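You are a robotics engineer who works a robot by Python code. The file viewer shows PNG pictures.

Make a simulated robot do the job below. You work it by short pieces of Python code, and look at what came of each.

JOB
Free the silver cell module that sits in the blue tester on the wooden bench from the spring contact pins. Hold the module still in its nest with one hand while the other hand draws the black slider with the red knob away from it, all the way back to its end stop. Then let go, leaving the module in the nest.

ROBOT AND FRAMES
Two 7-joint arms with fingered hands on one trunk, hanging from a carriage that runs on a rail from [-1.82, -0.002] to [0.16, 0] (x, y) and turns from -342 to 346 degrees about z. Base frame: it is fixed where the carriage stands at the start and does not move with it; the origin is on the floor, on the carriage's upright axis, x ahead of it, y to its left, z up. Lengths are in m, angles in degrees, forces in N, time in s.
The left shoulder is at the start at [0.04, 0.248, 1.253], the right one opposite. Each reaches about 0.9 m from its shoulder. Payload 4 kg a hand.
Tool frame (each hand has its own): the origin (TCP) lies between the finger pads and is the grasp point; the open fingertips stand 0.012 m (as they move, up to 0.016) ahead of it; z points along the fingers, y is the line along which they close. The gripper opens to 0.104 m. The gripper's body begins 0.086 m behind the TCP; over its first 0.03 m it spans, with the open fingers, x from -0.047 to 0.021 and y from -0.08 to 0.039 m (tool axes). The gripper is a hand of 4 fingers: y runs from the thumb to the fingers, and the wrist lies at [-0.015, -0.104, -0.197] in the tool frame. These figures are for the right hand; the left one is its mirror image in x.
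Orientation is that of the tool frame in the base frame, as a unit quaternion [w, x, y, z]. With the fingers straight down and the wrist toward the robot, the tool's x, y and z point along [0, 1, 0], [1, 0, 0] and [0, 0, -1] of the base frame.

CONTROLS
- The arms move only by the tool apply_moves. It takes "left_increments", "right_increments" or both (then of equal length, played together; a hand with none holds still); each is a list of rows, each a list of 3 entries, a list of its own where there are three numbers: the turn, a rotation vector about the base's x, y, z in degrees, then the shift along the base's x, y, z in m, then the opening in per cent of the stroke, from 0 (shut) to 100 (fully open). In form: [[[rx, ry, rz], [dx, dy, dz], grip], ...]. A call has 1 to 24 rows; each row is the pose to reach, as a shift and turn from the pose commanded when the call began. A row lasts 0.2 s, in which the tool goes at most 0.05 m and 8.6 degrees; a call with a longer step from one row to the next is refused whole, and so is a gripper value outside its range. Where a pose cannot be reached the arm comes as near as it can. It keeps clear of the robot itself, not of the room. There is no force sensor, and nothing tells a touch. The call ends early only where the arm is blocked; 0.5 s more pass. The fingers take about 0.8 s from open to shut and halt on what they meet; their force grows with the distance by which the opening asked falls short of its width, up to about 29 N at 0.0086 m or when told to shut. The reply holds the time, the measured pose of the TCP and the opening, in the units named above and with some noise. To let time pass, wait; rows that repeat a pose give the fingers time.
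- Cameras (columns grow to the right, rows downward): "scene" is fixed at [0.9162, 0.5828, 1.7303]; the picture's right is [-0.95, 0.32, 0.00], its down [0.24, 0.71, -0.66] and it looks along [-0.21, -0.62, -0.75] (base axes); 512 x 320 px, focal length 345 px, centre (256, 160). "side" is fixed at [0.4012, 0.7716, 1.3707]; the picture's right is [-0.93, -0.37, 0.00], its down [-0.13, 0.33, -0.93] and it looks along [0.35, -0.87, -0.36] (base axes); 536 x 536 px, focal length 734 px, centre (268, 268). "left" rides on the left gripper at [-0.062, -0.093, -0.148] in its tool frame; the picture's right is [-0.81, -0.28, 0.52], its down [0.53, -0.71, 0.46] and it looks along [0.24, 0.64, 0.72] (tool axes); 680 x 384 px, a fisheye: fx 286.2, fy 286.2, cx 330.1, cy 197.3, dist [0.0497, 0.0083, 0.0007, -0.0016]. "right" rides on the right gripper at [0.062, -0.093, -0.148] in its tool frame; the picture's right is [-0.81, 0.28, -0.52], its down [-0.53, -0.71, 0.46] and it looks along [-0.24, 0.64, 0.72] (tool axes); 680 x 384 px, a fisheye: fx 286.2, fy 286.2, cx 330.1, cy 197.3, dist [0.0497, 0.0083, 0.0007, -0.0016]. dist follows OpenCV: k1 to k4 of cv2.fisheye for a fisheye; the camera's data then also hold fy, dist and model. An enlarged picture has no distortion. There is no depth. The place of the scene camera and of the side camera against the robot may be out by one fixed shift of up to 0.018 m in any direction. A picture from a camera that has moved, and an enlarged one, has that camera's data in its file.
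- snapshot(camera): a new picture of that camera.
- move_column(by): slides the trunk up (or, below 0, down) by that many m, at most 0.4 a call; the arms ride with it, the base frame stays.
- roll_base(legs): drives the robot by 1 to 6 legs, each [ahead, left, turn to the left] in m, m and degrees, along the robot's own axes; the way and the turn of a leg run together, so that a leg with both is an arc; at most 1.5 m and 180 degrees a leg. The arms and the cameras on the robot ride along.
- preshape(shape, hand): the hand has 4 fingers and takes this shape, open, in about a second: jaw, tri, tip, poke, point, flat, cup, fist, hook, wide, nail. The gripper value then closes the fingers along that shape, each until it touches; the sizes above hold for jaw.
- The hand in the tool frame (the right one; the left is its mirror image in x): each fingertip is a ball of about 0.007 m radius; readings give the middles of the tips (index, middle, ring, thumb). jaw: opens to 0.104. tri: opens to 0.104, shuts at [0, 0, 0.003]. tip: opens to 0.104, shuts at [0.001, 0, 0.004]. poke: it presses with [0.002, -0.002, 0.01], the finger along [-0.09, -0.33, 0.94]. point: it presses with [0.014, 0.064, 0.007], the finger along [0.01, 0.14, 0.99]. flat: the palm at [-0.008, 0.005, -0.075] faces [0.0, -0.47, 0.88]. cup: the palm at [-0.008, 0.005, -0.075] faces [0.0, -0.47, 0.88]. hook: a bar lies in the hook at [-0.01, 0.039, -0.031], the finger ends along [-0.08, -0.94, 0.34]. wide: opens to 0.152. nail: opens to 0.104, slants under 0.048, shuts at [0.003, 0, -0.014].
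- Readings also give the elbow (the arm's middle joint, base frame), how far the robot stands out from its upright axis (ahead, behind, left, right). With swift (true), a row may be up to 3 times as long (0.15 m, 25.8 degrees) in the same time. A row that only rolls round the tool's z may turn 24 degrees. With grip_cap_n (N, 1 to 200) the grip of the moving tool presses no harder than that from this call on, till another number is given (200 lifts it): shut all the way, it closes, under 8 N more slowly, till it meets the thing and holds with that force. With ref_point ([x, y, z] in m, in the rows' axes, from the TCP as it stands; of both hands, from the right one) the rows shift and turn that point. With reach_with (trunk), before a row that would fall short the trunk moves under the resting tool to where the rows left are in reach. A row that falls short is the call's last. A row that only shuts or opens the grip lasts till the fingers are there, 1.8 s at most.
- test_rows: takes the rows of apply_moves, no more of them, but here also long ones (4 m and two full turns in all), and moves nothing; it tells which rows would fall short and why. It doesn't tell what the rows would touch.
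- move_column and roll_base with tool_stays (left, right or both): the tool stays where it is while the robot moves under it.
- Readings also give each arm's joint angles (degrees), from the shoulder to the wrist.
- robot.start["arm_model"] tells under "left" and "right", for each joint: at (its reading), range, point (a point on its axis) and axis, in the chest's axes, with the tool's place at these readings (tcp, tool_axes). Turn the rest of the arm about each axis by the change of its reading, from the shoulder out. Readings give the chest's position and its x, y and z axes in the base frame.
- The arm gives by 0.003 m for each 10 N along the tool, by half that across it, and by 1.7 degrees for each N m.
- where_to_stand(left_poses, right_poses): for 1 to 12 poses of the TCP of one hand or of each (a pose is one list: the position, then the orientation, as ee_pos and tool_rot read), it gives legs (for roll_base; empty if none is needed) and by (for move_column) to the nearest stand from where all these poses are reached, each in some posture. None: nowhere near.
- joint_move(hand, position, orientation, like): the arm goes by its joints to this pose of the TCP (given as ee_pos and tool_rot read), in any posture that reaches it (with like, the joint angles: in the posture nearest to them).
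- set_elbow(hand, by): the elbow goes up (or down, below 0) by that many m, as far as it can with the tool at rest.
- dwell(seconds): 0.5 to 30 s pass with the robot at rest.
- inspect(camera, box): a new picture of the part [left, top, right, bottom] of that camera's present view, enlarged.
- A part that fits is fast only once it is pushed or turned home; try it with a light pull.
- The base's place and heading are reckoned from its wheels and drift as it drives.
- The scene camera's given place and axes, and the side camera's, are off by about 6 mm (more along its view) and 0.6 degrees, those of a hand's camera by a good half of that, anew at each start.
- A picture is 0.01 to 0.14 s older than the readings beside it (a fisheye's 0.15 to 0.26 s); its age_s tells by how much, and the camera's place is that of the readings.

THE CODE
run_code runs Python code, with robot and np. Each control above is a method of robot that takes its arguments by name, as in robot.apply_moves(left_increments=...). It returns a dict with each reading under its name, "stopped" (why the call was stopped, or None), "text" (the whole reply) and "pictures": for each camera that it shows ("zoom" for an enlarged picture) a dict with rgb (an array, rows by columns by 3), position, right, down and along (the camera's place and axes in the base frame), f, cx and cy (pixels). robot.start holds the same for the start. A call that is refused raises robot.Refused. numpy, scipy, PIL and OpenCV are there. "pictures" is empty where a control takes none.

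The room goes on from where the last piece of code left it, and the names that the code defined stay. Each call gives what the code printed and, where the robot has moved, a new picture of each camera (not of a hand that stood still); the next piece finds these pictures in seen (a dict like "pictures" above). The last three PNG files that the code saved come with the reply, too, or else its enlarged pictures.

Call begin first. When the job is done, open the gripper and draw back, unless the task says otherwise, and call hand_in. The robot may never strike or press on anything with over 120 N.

Request:
begin()

```text
The code runs in /workdir/runs/start0.
clock: 0.0
left_ee_pos: [0.5442, 0.2106, 1.2211]
left_tool_rot: [0.0, 0.707, 0.707, -0.001]
left_gripper_width: 0.1036
left_shape: jaw
left_fingertips: [[-0.0059, 0.0582, 0.0022], [0.0113, 0.059, 0.004], [0.0276, 0.0604, 0.0002], [0.0007, -0.0584, 0.0022]]
left_joint angles: [63.9, 33.8, -28.7, 111.1, 45.8, -114.6, 39.0]
left_elbow: [0.3015, 0.4171, 1.1541]
right_ee_pos: [0.4986, -0.2257, 1.2333]
right_tool_rot: [0.0, 0.707, 0.708, 0.0]
right_gripper_width: 0.1034
right_shape: jaw
right_fingertips: [[0.0054, 0.0589, 0.003], [-0.0109, 0.0596, 0.0041], [-0.0274, 0.0586, 0.0006], [0.0012, -0.0595, 0.002]]
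right_joint angles: [77.1, 52.5, -44.5, 119.3, -113.7, 105.0, -128.1]
right_elbow: [0.2531, -0.4927, 1.2288]
trunk travel left (down, up): [-0.375, 0.388]
robot x, y, heading: [-0.0021, 0.0001, 0.2]
stands out: [0.621, 0.094, 0.497, 0.574]
chest position: [-0.0004, -0.0009, 1.2524]
chest axes: [[1.0, 0.0, 0.0], [0.0, 1.0, 0.0], [0.0, 0.0, 1.0]]
at 0 s; pictures: scene, right, left, side
```

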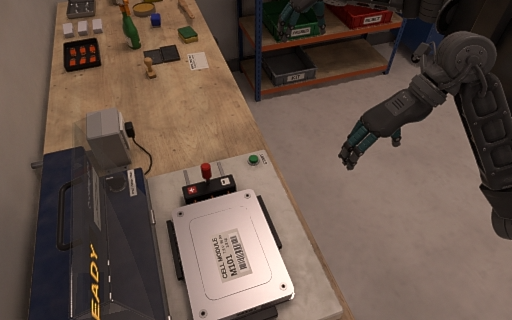

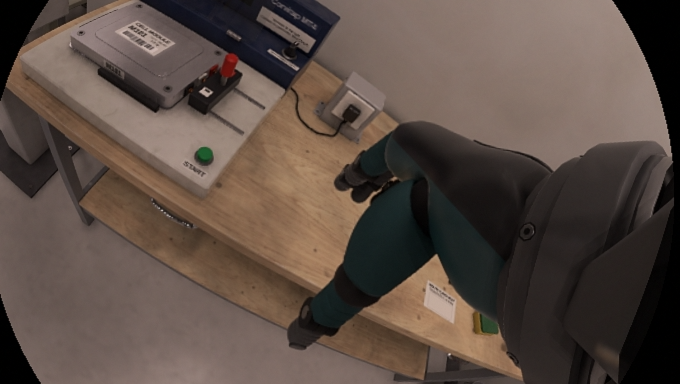

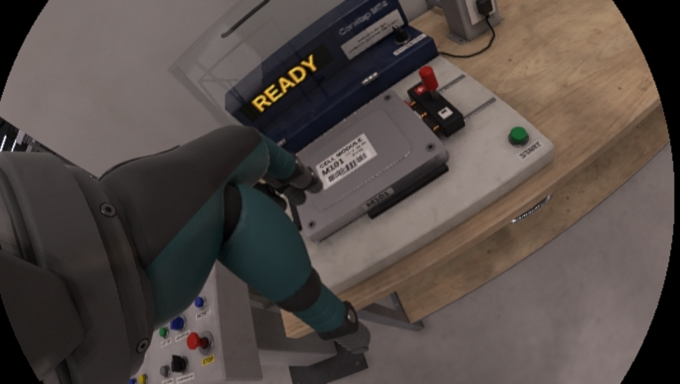

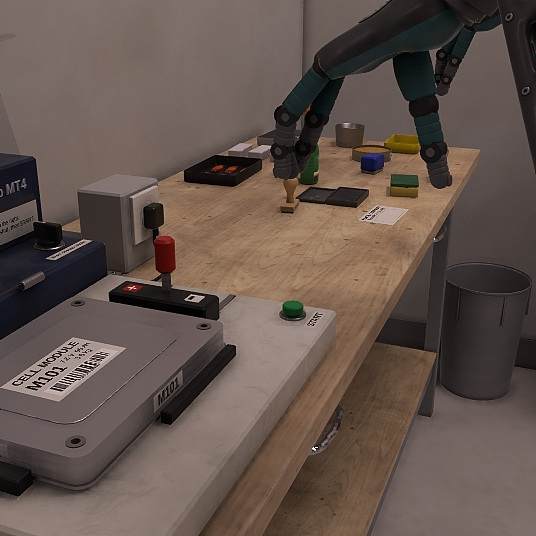

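```python
import numpy as np, cv2
from PIL import Image
print(robot.start.keys())
for k,v in robot.start['pictures'].items():
    print(k,{a:b for a,b in v.items() if a!='rgb'})
print(robot.start['arm_model'])
z1=robot.inspect(camera='scene',box=[150,140,310,320])
z2=robot.inspect(camera='side',box=[70,200,290,420])
z3=robot.inspect(camera='right',box=[130,30,290,170])
for z in (z1,z2,z3):
    print({a:b for a,b in z['pictures']['zoom'].items() if a!='rgb'}, z['pictures']['zoom']['rgb'].shape)
```

```text
dict_keys(['stopped', 'text', 'clock', 'left_ee_pos', 'left_tool_rot', 'left_gripper_width', 'left_shape', 'left_fingertips', 'left_joint angles', 'left_elbow', 'right_ee_pos', 'right_tool_rot', 'right_gripper_width', 'right_shape', 'right_fingertips', 'right_joint angles', 'right_elbow', 'trunk travel left (down, up)', 'robot x, y, heading', 'stands out', 'chest position', 'chest axes', 'pictures', 'arm_model'])
scene {'position': array([0.9162, 0.5828, 1.7303]), 'right': array([-0.9471,  0.3208,  0.    ]), 'down': array([ 0.2414,  0.7127, -0.6586]), 'along': array([-0.2113, -0.6238, -0.7525]), 'f': 345.3, 'cx': 256.0, 'cy': 160.0, 'age_s': 0.071}
right {'position': array([ 0.4068, -0.1627,  1.3821]), 'right': array([ 0.2767, -0.8101,  0.5168]), 'down': array([-0.7133, -0.5336, -0.4544]), 'along': array([ 0.644 , -0.243 , -0.7254]), 'f': 286.2, 'cx': 330.1, 'cy': 197.3, 'fy': 286.2, 'dist': array([ 0.0497,  0.0083,  0.0007, -0.0016]), 'model': 'fisheye', 'age_s': 0.207}
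left {'position': array([0.4519, 0.1498, 1.37  ]), 'right': array([-0.2751, -0.8104, -0.5173]), 'down': array([-0.7124,  0.5332, -0.4564]), 'along': array([ 0.6456,  0.243 , -0.724 ]), 'f': 286.2, 'cx': 330.1, 'cy': 197.3, 'fy': 286.2, 'dist': array([ 0.0497,  0.0083,  0.0007, -0.0016]), 'model': 'fisheye', 'age_s': 0.225}
side {'position': array([0.4012, 0.7716, 1.3707]), 'right': array([-0.9281, -0.3724,  0.    ]), 'down': array([-0.1331,  0.3316, -0.934 ]), 'along': array([ 0.3479, -0.8668, -0.3573]), 'f': 733.6, 'cx': 268.0, 'cy': 268.0, 'age_s': 0.09}
{'left': {'at': [63.94, 33.76, -28.67, 111.09, 45.81, -114.56, 38.98], 'range': [[-66.0, 170.0], [-23.0, 147.0], [-147.0, 147.0], [2.0, 144.0], [-164.0, 164.0], [-115.0, 115.0], [-172.0, 172.0]], 'point': [[0.04, 0.1765, 0.0], [0.04, 0.2483, 0.0], [0.1127, 0.3024, -0.0355], [0.3015, 0.4163, -0.0978], [0.3653, 0.3635, -0.0157], [0.4404, 0.2268, 0.1654], [0.4735, 0.2267, 0.1214]], 'axis': [[0.0, -1.0, 0.0], [0.4393, 0.0, 0.8983], [-0.7468, -0.5558, 0.3652], [0.2272, -0.7294, -0.6453], [-0.3144, 0.5722, -0.7575], [-0.5025, -0.7773, -0.3786], [-0.6018, 0.0001, 0.7986]], 'slides': [False, False, False, False, False, False, False], 'tcp': [0.5449, 0.2117, -0.0319], 'tool_axes': [[0.0002, 1.0, 0.0], [1.0, -0.0002, 0.0], [0.0, 0.0, -1.0]]}, 'right': {'at': [77.14, 52.45, -44.45, 119.28, -113.73, 105.02, -128.13], 'range': [[-66.0, 170.0], [-23.0, 147.0], [-147.0, 147.0], [2.0, 144.0], [-164.0, 164.0], [-115.0, 115.0], [-172.0, 172.0]], 'point': [[0.04, -0.1765, 0.0], [0.04, -0.2483, 0.0], [0.0978, -0.3254, -0.0132], [0.2543, -0.4924, -0.0264], [0.3168, -0.4218, 0.0422], [0.3933, -0.2401, 0.1774], [0.4264, -0.2401, 0.1335]], 'axis': [[0.0, -1.0, 0.0], [-0.2225, 0.0, -0.9749], [0.5942, -0.7928, -0.1356], [-0.3959, -0.435, 0.8087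], [0.3202, 0.76, 0.5656], [-0.6286, 0.6171, -0.4733], [0.6016, 0.0001, -0.7988]], 'slides': [False, False, False, False, False, False, False], 'tcp': [0.4977, -0.2251, -0.0199], 'tool_axes': [[-0.0004, 1.0, -0.0001], [1.0, 0.0004, -0.0002], [-0.0002, -0.0001, -1.0]]}}
{'position': array([0.9162, 0.5828, 1.7303]), 'right': array([-0.9471,  0.3208,  0.    ]), 'down': array([ 0.2414,  0.7127, -0.6586]), 'along': array([-0.2113, -0.6238, -0.7525]), 'f': 613.9, 'cx': 302.2, 'cy': 35.6, 'age_s': 0.071} (320, 512, 3)
{'position': array([0.4012, 0.7716, 1.3707]), 'right': array([-0.9281, -0.3724,  0.    ]), 'down': array([-0.1331,  0.3316, -0.934 ]), 'along': array([ 0.3479, -0.8668, -0.3573]), 'f': 1787.2, 'cx': 482.4, 'cy': 165.7, 'age_s': 0.09} (536, 536, 3)
{'position': array([ 0.4068, -0.1627,  1.3821]), 'right': array([ 0.2767, -0.8101,  0.5168]), 'down': array([-0.7133, -0.5336, -0.4544]), 'along': array([ 0.644 , -0.243 , -0.7254]), 'f': 876.8, 'cx': 803.6, 'cy': 718.0, 'age_s': 0.207} (680, 680, 3)
at 0 s; pictures: 002_zoom.png, 003_zoom.png, 004_zoom.png
```

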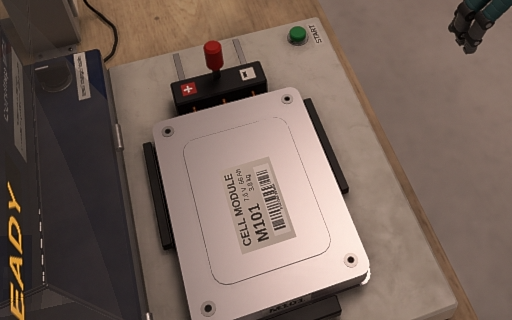

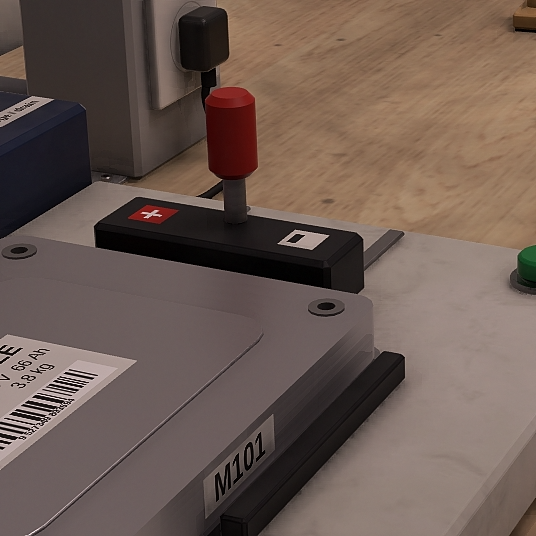

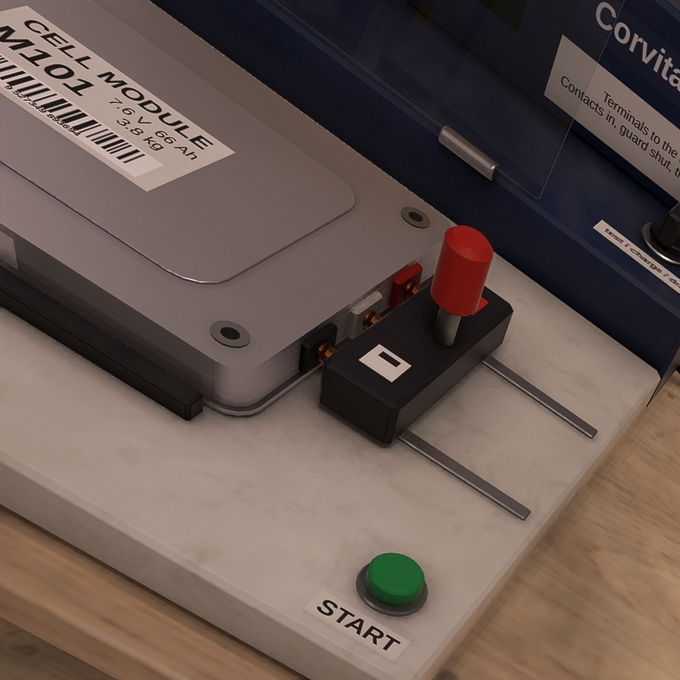

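```python
def ray(c,u,v):
    if c.get('model')=='fisheye':
        K=np.array([[c['f'],0,c['cx']],[0,c['fy'],c['cy']],[0,0,1.]])
        p=cv2.fisheye.undistortPoints(np.array([[[u,v]]],float),K,np.array(c['dist'],float))[0,0]
        x,y=p
    else:
        x=(u-c['cx'])/c['f']; y=(v-c['cy'])/c['f']
    d=np.array(c['right'])*x+np.array(c['down'])*y+np.array(c['along'])
    return np.array(c['position'],float), d/np.linalg.norm(d)
def proj(c,P):
    q=np.array(P,float)-np.array(c['position'])
    q=np.array([q@c['right'],q@c['down'],q@c['along']])
    if c.get('model')=='fisheye':
        K=np.array([[c['f'],0,c['cx']],[0,c['fy'],c['cy']],[0,0,1.]])
        return cv2.fisheye.distortPoints((q[:2]/q[2]).reshape(1,1,2),K,np.array(c['dist'],float))[0,0]
    return np.array([c['cx']+c['f']*q[0]/q[2],c['cy']+c['f']*q[1]/q[2]])
def tri(*obs):
    A=np.zeros((3,3));b=np.zeros(3);rs=[]
    for c,u,v in obs:
        o,d=ray(c,u,v);M=np.eye(3)-np.outer(d,d);A+=M;b+=M@o;rs.append((o,M))
    P=np.linalg.solve(A,b)
    return P.round(4),[round(float(np.linalg.norm(M@(P-o))),4) for o,M in rs]
def onz(c,u,v,z):
    o,d=ray(c,u,v);return (o+d*(z-o[2])/d[2]).round(4)
Z1=z1['pictures']['zoom'];Z2=z2['pictures']['zoom'];Z3=z3['pictures']['zoom']
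Z4=robot.inspect(camera='left',box=[380,40,560,180])['pictures']['zoom']
Z5=robot.inspect(camera='left',box=[270,70,470,270])['pictures']['zoom']
Z6=robot.inspect(camera='right',box=[20,0,280,170])['pictures']['zoom']
```

```text
at 0 s; pictures: 005_zoom.png, 006_zoom.png, 007_zoom.png
```

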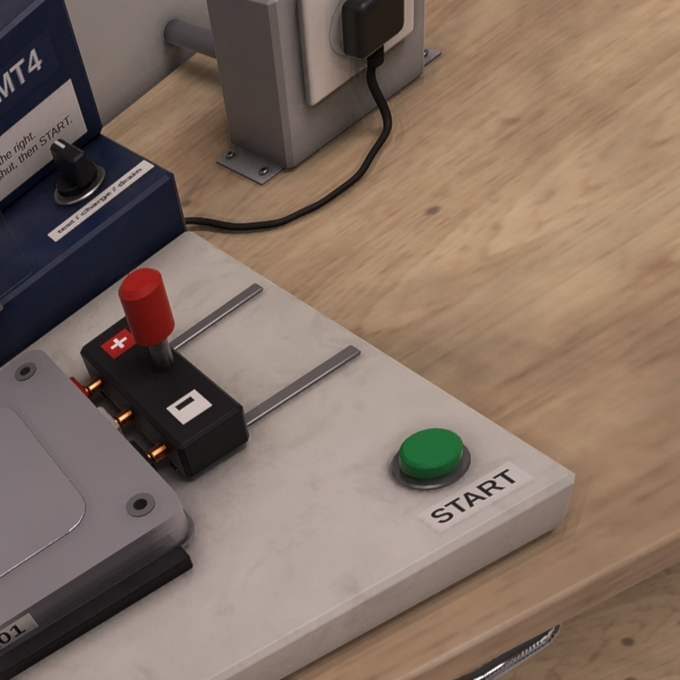

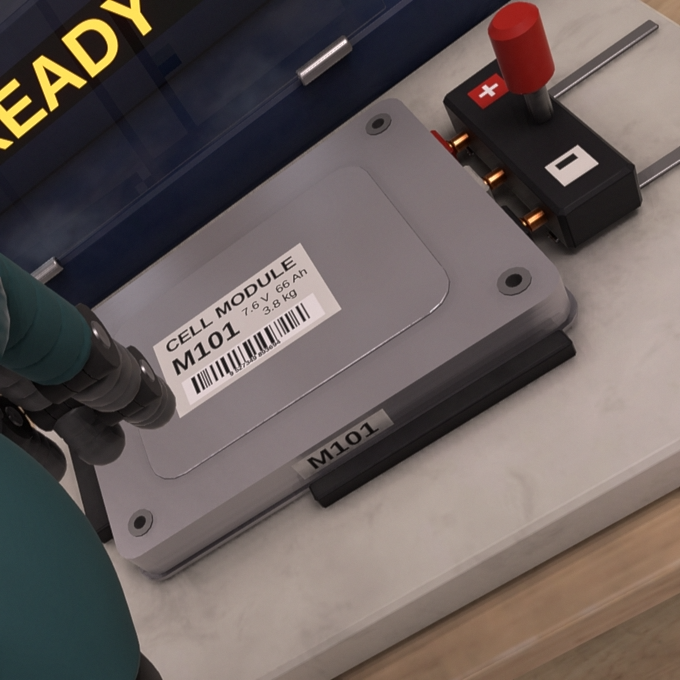

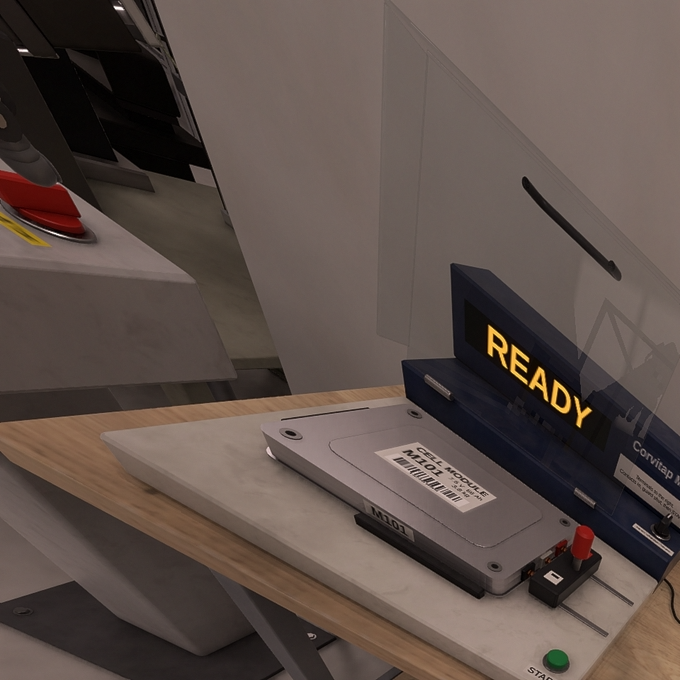

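```python
F={}
F['knobtop']=[(Z1,211.5,45),(Z2,232,95),(Z3,467,241),(Z4,141,282),(Z5,513,18)]
F['hole_nr']=[(Z1,287.5,99),(Z2,326,307),(Z3,230,333),(Z4,140,504),(Z5,514,280)]
F['hole_fr']=[(Z1,167.5,131.5),(Z2,19,251),(Z3,416,216),(Z4,26,371),(Z5,378,123)]
F['hole_nl']=[(Z1,350.5,259.5),(Z5,140,522),(Z6,291,434)]
F['hole_fl']=[(Z1,208,308),(Z6,414,413)]
F['start']=[(Z1,297,31.5),(Z3,396,575),(Z4,431,448)]
F['rail_n_end']=[(Z1,236,40),(Z3,527,516),(Z4,357,350),(Z2,396,232)]
F['rail_f_end']=[(Z1,176,55),(Z3,594,434),(Z4,260,288)]
F['minus']=[(Z1,247.5,73),(Z2,302,240),(Z3,385,363),(Z4,188,406),(Z5,571,165)]
F['plus']=[(Z1,189,89),(Z2,153,214),(Z4,119,343),(Z5,488,91)]
for k,v in F.items():
    print(k,tri(*v))
    h=[o for o in v if o[0] is Z3 or o[0] is Z4 or o[0] is Z6]
    if len(h)==2 and not (h[0][0] is Z3 and h[1][0] is Z6): print('    hands',tri(*h))
    h=[o for o in v if o[0] is Z1 or o[0] is Z2]
    if len(h)==2: print('    fixed',tri(*h))
```

```text
knobtop (array([0.8506, 0.0074, 1.0642]), [0.0066, 0.01, 0.0052, 0.0038, 0.0037])
    hands (array([0.8505, 0.0087, 1.059 ]), [0.0009, 0.0009])
    fixed (array([0.8539, 0.0051, 1.0698]), [0.0056, 0.0056])
hole_nr (array([0.7634, 0.0772, 0.9904]), [0.0053, 0.0087, 0.004, 0.0031, 0.003])
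    hands (array([0.7668, 0.0787, 0.9824]), [0.0006, 0.0006])
    fixed (array([0.7657, 0.0781, 0.9959]), [0.0056, 0.0056])
hole_fr (array([0.9402, 0.0774, 0.9899]), [0.0057, 0.0097, 0.0045, 0.0035, 0.0033])
    hands (array([0.9409, 0.0786, 0.9845]), [0.0006, 0.0006])
    fixed (array([0.9426, 0.0777, 0.9968]), [0.0053, 0.0053])
hole_nl (array([0.7654, 0.3302, 0.9826]), [0.003, 0.0022, 0.0023])
hole_fl (array([0.9427, 0.3301, 0.9825]), [0.0039, 0.0039])
start (array([ 0.7049, -0.0604,  0.964 ]), [0.0032, 0.002, 0.0012])
    hands (array([ 0.7038, -0.0591,  0.9637]), [0.0004, 0.0004])
rail_n_end (array([ 0.8017, -0.0882,  0.958 ]), [0.0058, 0.0036, 0.0041, 0.0089])
    hands (array([ 0.8032, -0.0882,  0.9512]), [0.0, 0.0])
    fixed (array([ 0.8033, -0.0841,  0.9647]), [0.0062, 0.0062])
rail_f_end (array([ 0.9058, -0.0882,  0.9501]), [0.0021, 0.0017, 0.0011])
    hands (array([ 0.9023, -0.087 ,  0.9521]), [0.0001, 0.0001])
minus (array([0.8069, 0.017 , 0.9944]), [0.0051, 0.0088, 0.0045, 0.0033, 0.0035])
    hands (array([0.8099, 0.018 , 0.9868]), [0.0011, 0.0011])
    fixed (array([0.8094, 0.0167, 0.9999]), [0.0049, 0.0049])
plus (array([0.8965, 0.0187, 0.9966]), [0.0056, 0.0083, 0.0041, 0.0044])
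    fixed (array([0.8988, 0.0181, 1.0011]), [0.0055, 0.0055])
at 0 s; pictures: none, as the robot has not moved
```

```python
from scipy.spatial.transform import Rotation as Rot
def q2R(q): return Rot.from_quat([q[1],q[2],q[3],q[0]])
def R2q(R):
    x,y,z,w=R.as_quat(); return [float(w),float(x),float(y),float(z)]
R0=Rot.from_matrix(np.array([[0,1,0],[1,0,0],[0,0,-1.]]).T)
def yawR(a,pitch=0): return Rot.from_euler('z',a,degrees=True)*Rot.from_euler('y',pitch,degrees=True)*R0
print('plate corner',onz(Z4,574,477,0.951),'plate far',onz(Z4,187,232,0.951))
print('bench edge',onz(Z4,680,535,0.925),onz(Z4,420,665,0.925))
print('hinge',tri((Z3,467,152),(Z5,325,61)))
print('guard handle', tri((Z6,617,276),(robot.start['pictures']['scene'],68,185)), tri((Z6,526,181),(robot.start['pictures']['left'],222,36)))
print('guard corner', tri((Z6,385,0),(robot.start['pictures']['left'],168,70)))
for yaw in (0,45,60,75,90):
    rp=[[0.851,0.009,1.037]+R2q(yawR(yaw)),[0.851,-0.07,1.037]+R2q(yawR(yaw)),[0.851,0.009,1.12]+R2q(yawR(yaw))]
    lp=[[0.85,0.22,0.985]+R2q(yawR(0)),[0.85,0.22,1.08]+R2q(yawR(0))]
    r=robot.where_to_stand(left_poses=lp,right_poses=rp)
    print(yaw,r['text'])
Z7=robot.inspect(camera='left',box=[110,220,330,384])['pictures']['zoom']
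Z8=robot.inspect(camera='right',box=[230,0,350,90])['pictures']['zoom']
```

```text
plate corner [ 0.6538 -0.0942  0.951 ] plate far [ 1.0089 -0.0931  0.951 ]
bench edge [ 0.6123 -0.1131  0.925 ] [0.6155 0.0137 0.925 ]
hinge (array([1.0025, 0.0831, 1.0072]), [0.0011, 0.0011])
guard handle (array([1.1013, 0.1511, 1.2592]), [0.0064, 0.0064]) (array([1.0818, 0.2778, 1.2642]), [0.0015, 0.0015])
guard corner (array([1.0261, 0.3906, 1.2998]), [0.0023, 0.0023])
0 legs: [[0.1567, 0.0002, 0.0]]
by: 0.0
45 legs: [[0.1567, 0.0002, 0.0]]
by: 0.0
60 legs: [[0.1567, 0.0002, 0.0]]
by: 0.0
75 legs: [[0.1567, 0.0002, 0.0], [0.0, 0.0, 15.0]]
by: 0.0
90 legs: [[0.1567, 0.0002, 0.0], [0.0, 0.0, 15.0]]
by: 0.0
at 0 s; pictures: scene, side, 013_zoom.png, 014_zoom.png
```

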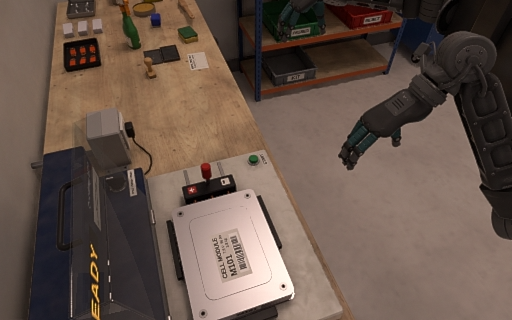

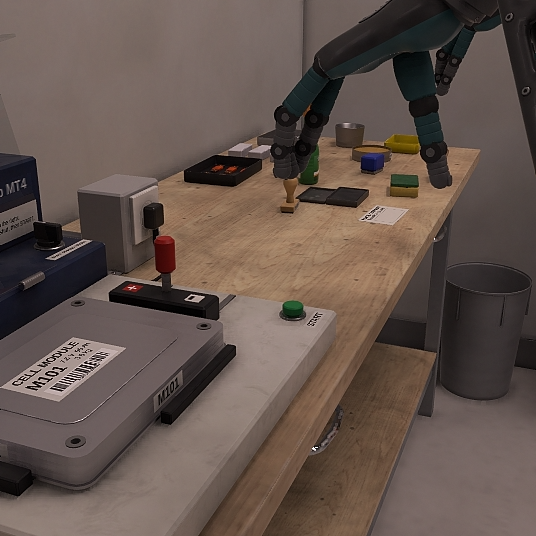

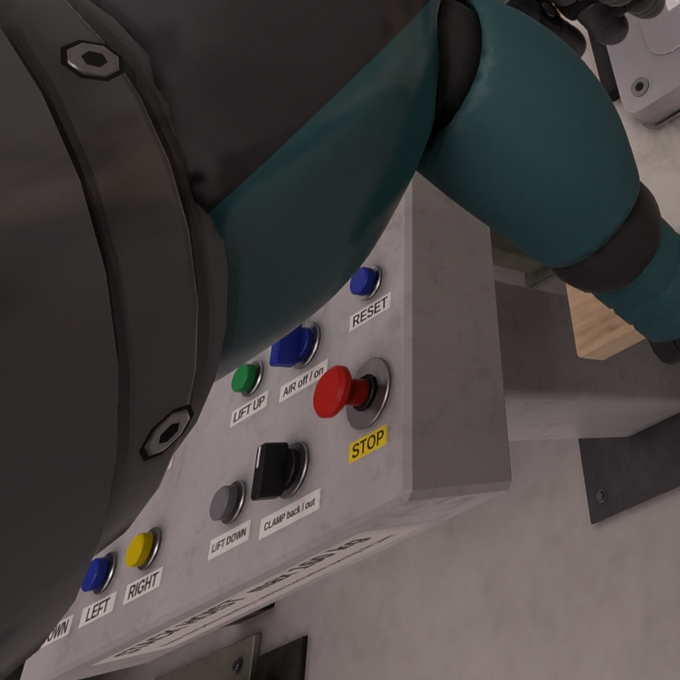

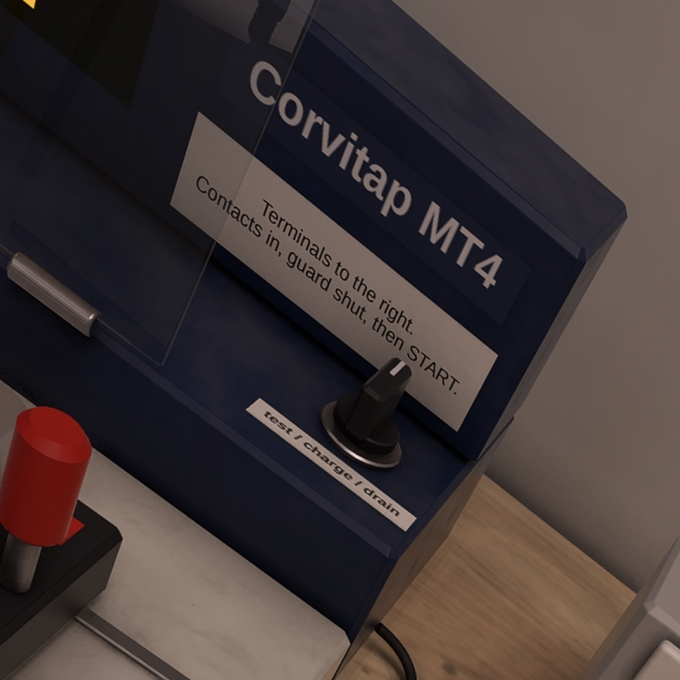

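```python
print('console corner',tri((Z7,415,172),(Z6,193,280)))
print('console low corner',tri((Z7,488,222),(Z6,237,377)))
print('stop',tri((Z7,332,390),(Z6,30,195)))
for u,v in [(378,338),(425,360),(428,55),(385,0)]:
    o,d=ray(Z6,u,v); print((o+d*(0.39-o[1])/d[1]).round(3))
r=robot.snapshot(camera='right'); 
im=Image.fromarray(r['pictures']['right']['rgb']).resize((1360,768),Image.LANCZOS); im.save('r.png')
r=robot.snapshot(camera='left'); 
im=Image.fromarray(r['pictures']['left']['rgb']).resize((1360,768),Image.LANCZOS); im.save('l.png')
```

```text
console corner (array([0.9551, 0.71  , 0.8941]), [0.03, 0.03])
console low corner (array([0.8945, 0.651 , 0.8212]), [0.0467, 0.0467])
stop (array([0.5611, 0.2647, 1.2288]), [0.0717, 0.0717])
[0.958 0.39  1.036]
[1.034 0.39  1.009]
[1.074 0.39  1.284]
[1.025 0.39  1.298]
at 0 s; pictures: r.png, l.png
```

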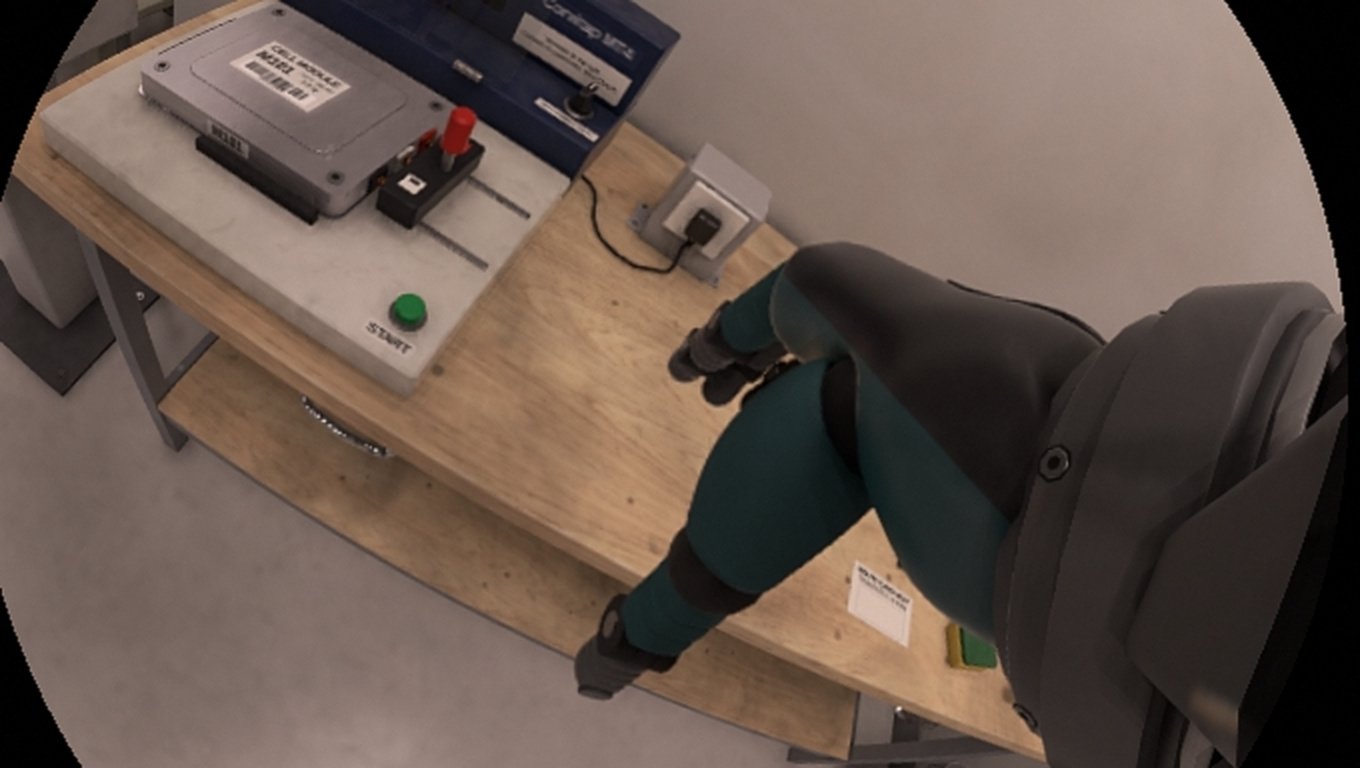

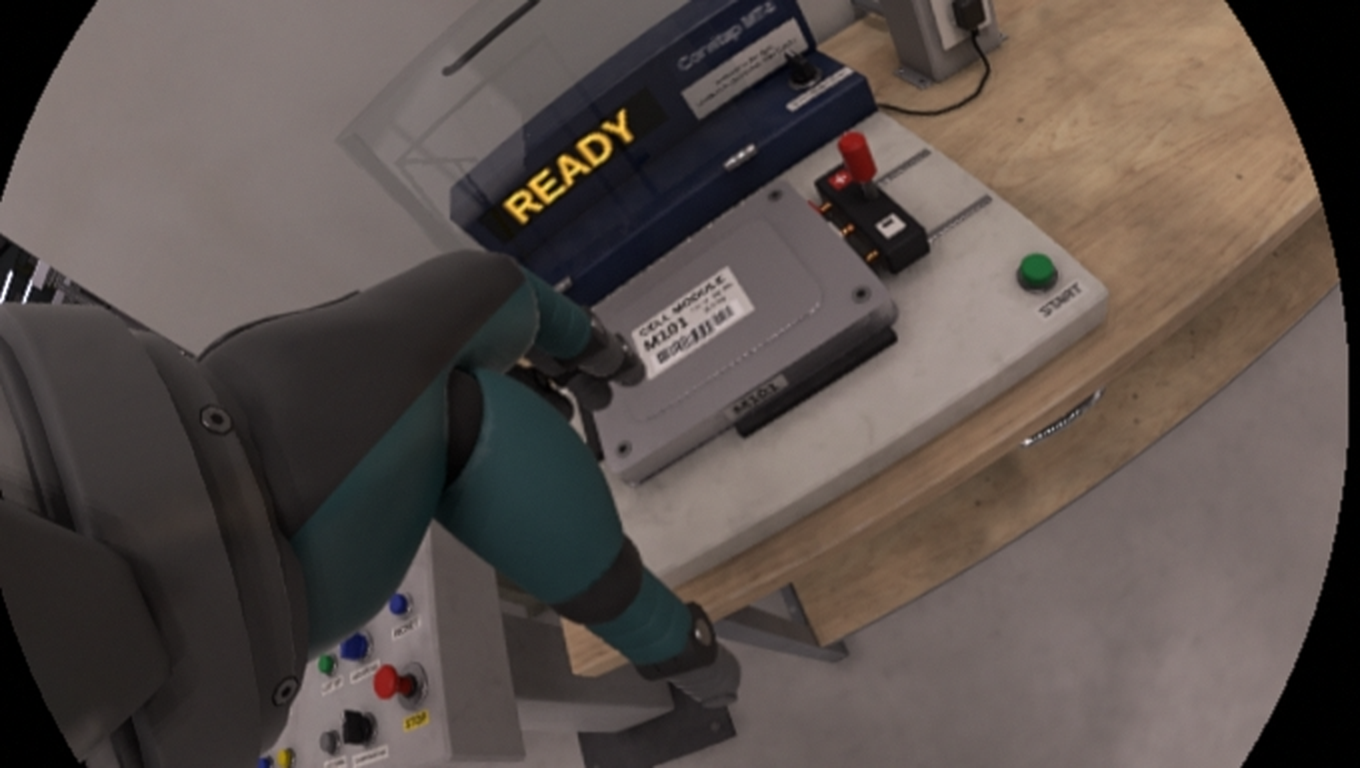

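```python
r=robot.roll_base(legs=[[0.1567,0,0]]); print(r['text']); last=r
def rows_to(hand,P,R,grip,st=None,step=0.035,astep=7,n=None):
    st=st or last
    p0=np.array(st[hand+'_ee_pos']);Rc=q2R(st[hand+'_tool_rot'])
    d=np.array(P)-p0; rv=(R*Rc.inv()).as_rotvec(degrees=True)
    n=n or int(max(1,np.ceil(np.linalg.norm(d)/step),np.ceil(np.linalg.norm(rv)/astep)))
    return [[(rv*(i+1)/n).tolist(),(d*(i+1)/n).tolist(),grip] for i in range(n)]
for yaw,pitch in ((0,0),(45,0),(60,0),(75,0),(90,0),(75,-15),(90,-15),(90,-25)):
    rows=rows_to('right',[0.851,0.009,1.037],yawR(yaw,0) if pitch==0 else Rot.from_euler('y',pitch,degrees=True)*yawR(yaw),100)
    t=robot.test_rows(right_increments=rows); print(yaw,pitch,t['text'])
t=robot.test_rows(left_increments=rows_to('left',[0.85,0.22,0.985],R0,0)); print(t['text'])
```

```text
clock: 1.7
left_ee_pos: [0.699, 0.2114, 1.2214]
left_tool_rot: [0.0, 0.707, 0.707, -0.001]
left_gripper_width: 0.1036
left_shape: jaw
left_fingertips: [[-0.0059, 0.0582, 0.0022], [0.0113, 0.059, 0.004], [0.0276, 0.0604, 0.0002], [0.0007, -0.0584, 0.0022]]
left_joint angles: [63.9, 33.8, -28.7, 111.1, 45.8, -114.6, 39.0]
left_elbow: [0.4547, 0.4165, 1.1545]
right_ee_pos: [0.651, -0.2247, 1.2338]
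right_tool_rot: [0.0, 0.706, 0.708, 0.0]
right_gripper_width: 0.1034
right_shape: jaw
right_fingertips: [[0.0054, 0.0589, 0.003], [-0.0109, 0.0596, 0.0041], [-0.0274, 0.0586, 0.0006], [0.0012, -0.0595, 0.002]]
right_joint angles: [77.2, 52.4, -44.5, 119.3, -113.7, 105.0, -128.1]
right_elbow: [0.4102, -0.492, 1.2265]
trunk travel left (down, up): [-0.375, 0.388]
robot x, y, heading: [0.1572, -0.0027, 0.1]
stands out: [0.621, 0.094, 0.497, 0.574]
chest position: [0.1538, -0.0007, 1.2532]
chest axes: [[1.0, 0.0012, 0.0003], [-0.0012, 1.0, 0.0], [-0.0003, 0.0, 1.0]]
0 0 every row is in reach
right fingertips at the last pose, as now bent (base frame): [[0.91, 0.015, 1.033], [0.911, -0.002, 1.032], [0.911, -0.019, 1.036], [0.793, 0.009, 1.034]]
45 0 right hand would fall short: row 11 (row 11: joint 7 at its end (1 is at the shoulder); short by 0.026 m and 3.0 degrees; another posture of the arm reaches the last pose; with reach_with the robot looks for a place from which the rows are in reach)
right fingertips at the last pose, as now bent (base frame): [[0.889, 0.055, 1.033], [0.902, 0.043, 1.032], [0.914, 0.031, 1.036], [0.81, -0.032, 1.034]]
60 0 right hand would fall short: row 9, 10, 11 (row 9: joint 7 at its end (1 is at the shoulder); short by 0.029 m and 5.0 degrees; another posture of the arm reaches the last pose; with reach_with the robot looks for a place from which the rows are in reach)
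right fingertips at the last pose, as now bent (base frame): [[0.876, 0.063, 1.033], [0.891, 0.055, 1.032], [0.906, 0.046, 1.036], [0.823, -0.042, 1.034]]
75 0 right hand would fall short: row 7, 8, 9, 10, 11 (row 7: joint 7 at its end (1 is at the shoulder); short by 0.015 m and 3.0 degrees; another posture of the arm reaches the last pose; with reach_with the robot looks for a place from which the rows are in reach)
right fingertips at the last pose, as now bent (base frame): [[0.861, 0.067, 1.033], [0.878, 0.063, 1.032], [0.894, 0.059, 1.036], [0.837, -0.048, 1.034]]
90 0 right hand would fall short: row 7, 8, 9, 10, 11, 12, 13 (row 7: joint 7 at its end (1 is at the shoulder); short by 0.014 m and 3.0 degrees; no clear posture reaches the last pose from here; it does with the tool turned by [21.0, -21.0, 0.0] degrees about the base axes; with reach_with the robot looks for a place from which the rows are in reach)
right fingertips at the last pose, as now bent (base frame): [[0.846, 0.067, 1.033], [0.863, 0.068, 1.032], [0.88, 0.068, 1.036], [0.852, -0.05, 1.034]]
75 -15 right hand would fall short: row 8, 9, 10, 11 (row 8: joint 7 at its end (1 is at the shoulder); short by 0.019 m and 4.0 degrees; another posture of the arm reaches the last pose; with reach_with the robot looks for a place from which the rows are in reach)
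right fingertips at the last pose, as now bent (base frame): [[0.862, 0.067, 1.036], [0.878, 0.063, 1.039], [0.893, 0.059, 1.047], [0.838, -0.048, 1.031]]
90 -15 right hand would fall short: row 8, 9, 10, 11, 12, 13 (row 8: joint 7 at its end (1 is at the shoulder); short by 0.025 m and 6.0 degrees; another posture of the arm reaches the last pose; with reach_with the robot looks for a place from which the rows are in reach)
right fingertips at the last pose, as now bent (base frame): [[0.847, 0.067, 1.032], [0.864, 0.068, 1.035], [0.879, 0.068, 1.044], [0.853, -0.05, 1.034]]
90 -25 right hand would fall short: row 9, 10, 11, 12, 13, 14 (row 9: joint 7 at its end (1 is at the shoulder); short by 0.014 m and 4.0 degrees; another posture of the arm reaches the last pose; with reach_with the robot looks for a place from which the rows are in reach)
right fingertips at the last pose, as now bent (base frame): [[0.848, 0.067, 1.031], [0.864, 0.068, 1.037], [0.878, 0.068, 1.048], [0.853, -0.05, 1.035]]
every row is in reach
left fingertips at the last pose, as now bent (base frame): [[0.908, 0.215, 0.982], [0.909, 0.232, 0.981], [0.91, 0.249, 0.985], [0.791, 0.221, 0.983]]
at 2 s; pictures: scene, right, left, side
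```

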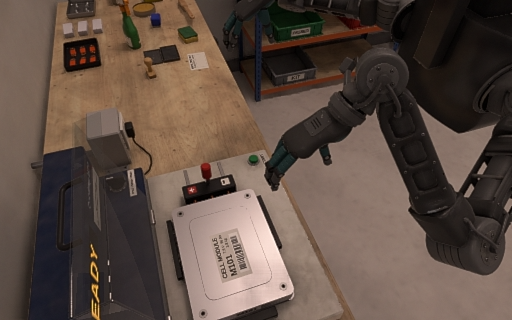

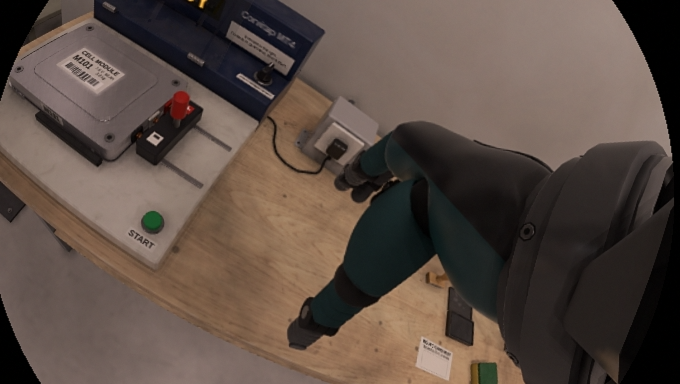

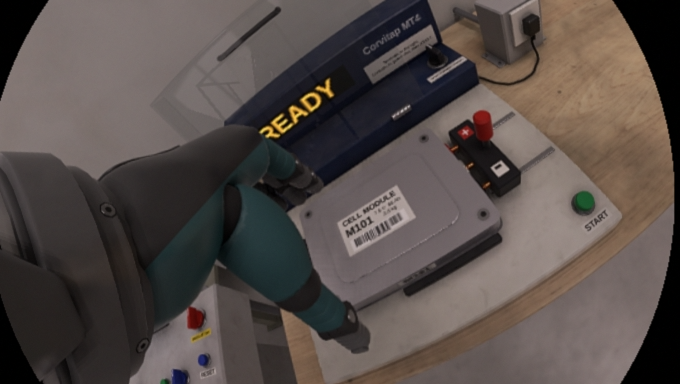

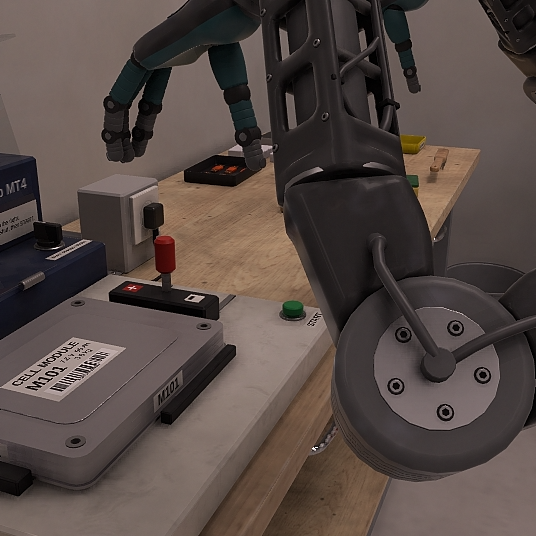

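```python
from scipy.optimize import least_squares
AM=robot.start['arm_model']
def fk(hand,q,chest):
    m=AM[hand];R=np.eye(3);t=np.zeros(3);pts=[]
    for i in range(7):
        p=np.array(m['point'][i]);a=np.array(m['axis'][i]);a=a/np.linalg.norm(a)
        pts.append(R@p+t+chest)
        Ri=Rot.from_rotvec(a*np.radians(q[i]-m['at'][i])).as_matrix()
        t=t+R@(p-Ri@p);R=R@Ri
    return R@np.array(m['tcp'])+t+chest,Rot.from_matrix(R@np.array(m['tool_axes']).T),pts
def ik(hand,P,R,chest,q0):
    rg=np.array(AM[hand]['range'])
    def f(q):
        p,r,_=fk(hand,q,chest)
        return np.r_[(p-P)*1000,(r*R.inv()).as_rotvec(degrees=True)*3,(q-q0)*0.002]
    s=least_squares(f,np.clip(q0,rg[:,0]+1,rg[:,1]-1),bounds=(rg[:,0],rg[:,1]),max_nfev=60)
    return s.x,np.linalg.norm(s.fun[:6])
ch=np.array(last['chest position'])
qa=np.array(last['right_joint angles']); qb=np.array([77,52,-44,119,66,-105,52.])
for yaw,pitch in ((0,0),(30,0),(45,0),(60,0),(75,0),(75,-15),(90,-15),(90,-20)):
    R=Rot.from_euler('y',pitch,degrees=True)*yawR(yaw)
    for q0 in (qa,qb):
        q,e=ik('right',np.array([0.851,0.009,1.037]),R,ch,q0)
        print(yaw,pitch,q.round(0),round(e,1),fk('right',q,ch)[2][3].round(3))
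q,e=ik('left',np.array([0.85,0.22,0.985]),R0,ch,np.array(last['left_joint angles']));print(q.round(0),e,fk('left',q,ch)[2][3].round(3))
```

```text
0 0 [  75.    8.  -69.   65. -141.   78. -127.] 0.0 [ 0.511 -0.264  1.181]
0 0 [ 74.   7. -66.  65.  37. -78.  52.] 0.0 [ 0.51  -0.261  1.174]
30 0 [  73.   11.  -63.   64. -127.   67. -163.] 0.0 [ 0.507 -0.285  1.17 ]
30 0 [ 72.  11. -62.  64.  53. -67.  16.] 0.0 [ 0.507 -0.284  1.168]
45 0 [  93.   16.  -99.   64.  -90.   46. -172.] 11.6 [ 0.514 -0.308  1.266]
45 0 [ 72.  10. -58.  59.  63. -66.  -5.] 0.0 [ 0.507 -0.279  1.169]
60 0 [  98.   18. -108.   72.  -90.   37. -172.] 46.6 [ 0.509 -0.321  1.291]
60 0 [ 74.   8. -58.  50.  74. -68. -27.] 0.0 [ 0.511 -0.266  1.181]
75 0 [ 107.   17. -122.   79.  -90.   24. -172.] 79.7 [ 0.503 -0.32   1.329]
75 0 [ 78.   2. -56.  35.  83. -73. -50.] 0.0 [ 0.515 -0.234  1.202]
75 -15 [ 115.   11. -138.   81.  -90.    7. -172.] 47.9 [ 0.495 -0.293  1.37 ]
75 -15 [ 76.  15. -69.  61.  83. -57. -41.] 0.0 [ 0.507 -0.306  1.186]
90 -15 [ 111.    3. -147.   55. -164.  -40. -102.] 20.7 [ 0.507 -0.251  1.345]
90 -15 [ 80.  11. -72.  50.  96. -64. -63.] 0.0 [ 0.515 -0.28   1.206]
90 -20 [ 113.    4. -147.   61. -164.  -33. -105.] 16.0 [ 0.502 -0.256  1.358]
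90 -20 [ 78.  14. -72.  57.  92. -59. -61.] 0.0 [ 0.511 -0.299  1.198]
[ 49.  25. -34.  80.  28. -78.  26.] 0.0020357084208337426 [0.438 0.37  1.075]
at 2 s; pictures: none, as the robot has not moved
```

```python
A_L=robot.inspect(camera='left',box=[400,90,580,250])['pictures']['zoom']
A_R=robot.inspect(camera='right',box=[90,60,250,230])['pictures']['zoom']
RG=Rot.from_euler('y',-10,degrees=True)*yawR(78)
Ph=np.array([0.76,-0.17,1.24])
q,e=ik('right',Ph,RG,ch,qb);print(q.round(0),e)
try:
    r=robot.joint_move(hand='right',position=Ph.tolist(),orientation=R2q(RG),like=q.tolist()); print(r['text']); last=r
except robot.Refused as ex: print('refused',ex)
```

```text
[ 80.  35. -43.  81.  90. -92. -39.] 0.0006448490147913122
clock: 7.3
left_ee_pos: [0.6993, 0.2115, 1.2212]
left_tool_rot: [0.0, 0.706, 0.708, -0.001]
left_gripper_width: 0.1036
left_shape: jaw
left_fingertips: [[-0.0059, 0.0582, 0.0022], [0.0113, 0.059, 0.004], [0.0276, 0.0604, 0.0002], [0.0007, -0.0584, 0.0022]]
left_joint angles: [63.8, 33.8, -28.7, 111.2, 45.8, -114.4, 39.0]
left_elbow: [0.4549, 0.4159, 1.1553]
right_ee_pos: [0.7596, -0.1686, 1.24]
right_tool_rot: [0.089, 0.105, 0.99, 0.008]
right_gripper_width: 0.1036
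right_shape: jaw
right_fingertips: [[0.0054, 0.0589, 0.003], [-0.0109, 0.0596, 0.0041], [-0.0274, 0.0586, 0.0006], [0.0012, -0.0595, 0.002]]
right_joint angles: [88.7, 41.2, -59.3, 81.2, 101.2, -82.9, -39.5]
right_elbow: [0.4541, -0.4435, 1.264]
trunk travel left (down, up): [-0.375, 0.388]
robot x, y, heading: [0.1566, -0.0011, 0.3]
stands out: [0.653, 0.094, 0.497, 0.523]
chest position: [0.1549, 0.0003, 1.2533]
chest axes: [[1.0, 0.0012, 0.0], [-0.0012, 1.0, 0.0], [0.0, 0.0, 1.0]]
at 7 s; pictures: scene, right, side, 029_zoom.png, 030_zoom.png
```

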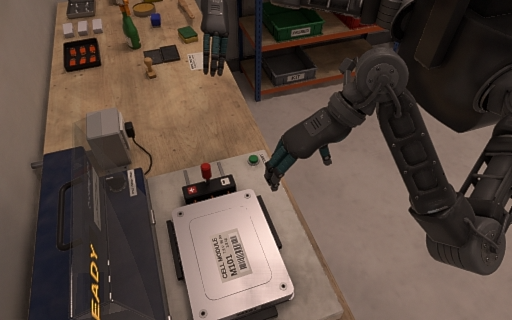

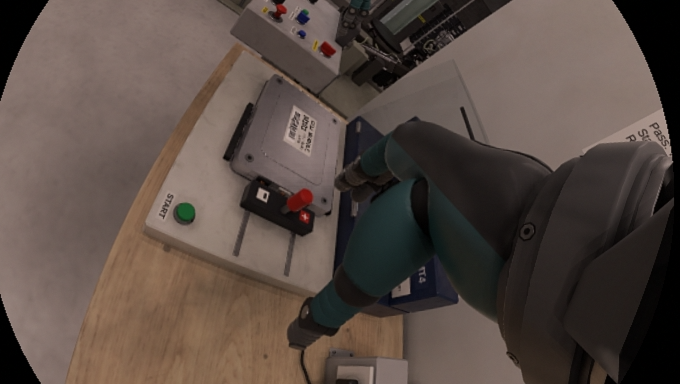

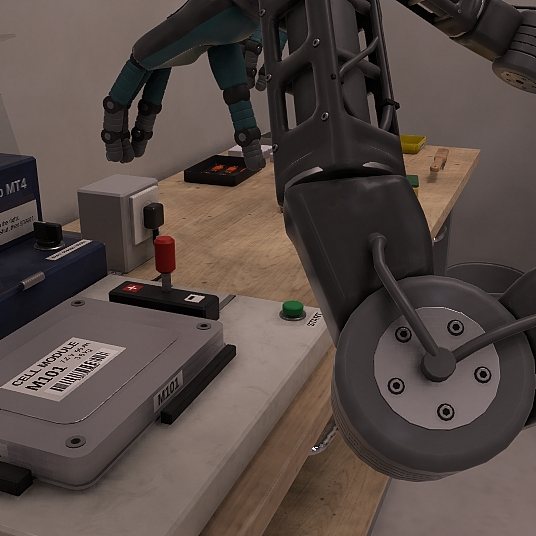

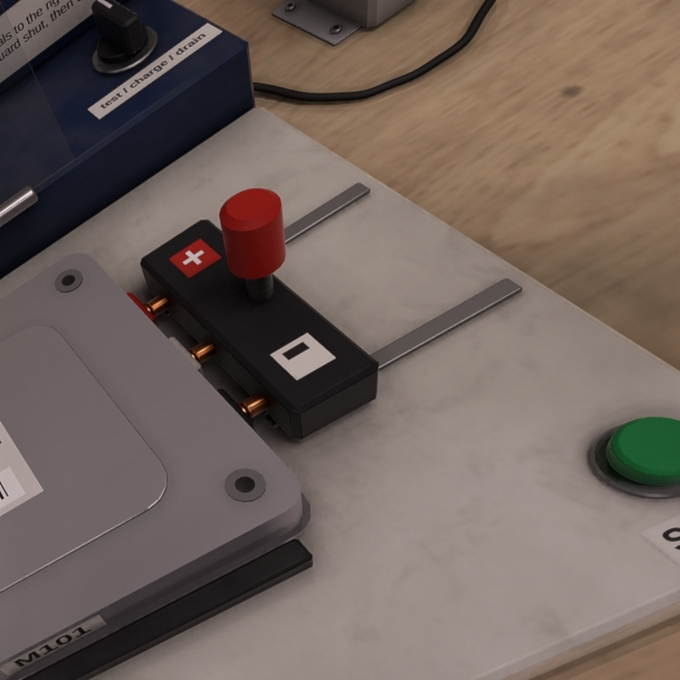

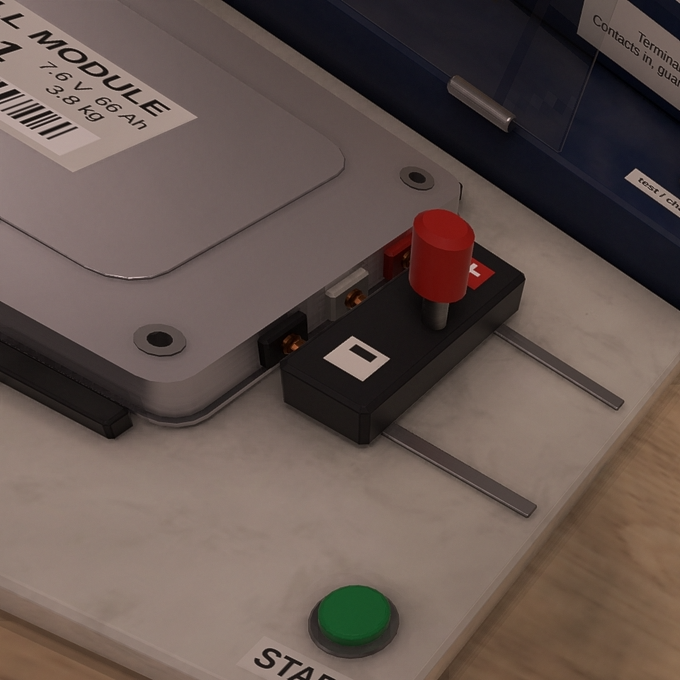

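```python
B_R=robot.inspect(camera='right',box=[200,130,360,290])['pictures']['zoom']
C_R=robot.inspect(camera='right',box=[220,0,380,130])['pictures']['zoom']
C_L=robot.inspect(camera='left',box=[130,270,290,384])['pictures']['zoom']
print('knobtop',tri((A_L,252,207),(A_R,443,228)))
print('hole_nr',tri((A_L,245,485),(A_R,160,339)))
print('hole_fr',tri((A_L,68,280),(A_R,417,178)))
print('rail n',tri((A_L,517,285),(A_R,532,512)))
print('rail f',tri((A_L,365,187),(A_R,620,405)))
print('minus',tri((A_L,303,356),(A_R,357,359)))
```

```text
knobtop (array([0.8546, 0.0069, 1.0574]), [0.0009, 0.0009])
hole_nr (array([0.7678, 0.0774, 0.9814]), [0.0002, 0.0002])
hole_fr (array([0.9454, 0.0781, 0.9821]), [0.0013, 0.0013])
rail n (array([ 0.8048, -0.0901,  0.9514]), [0.0001, 0.0001])
rail f (array([ 0.9056, -0.0891,  0.9518]), [0.0007, 0.0007])
minus (array([0.8107, 0.0161, 0.9864]), [0.0007, 0.0007])
at 7 s; pictures: 033_zoom.png, 034_zoom.png, 035_zoom.png
```

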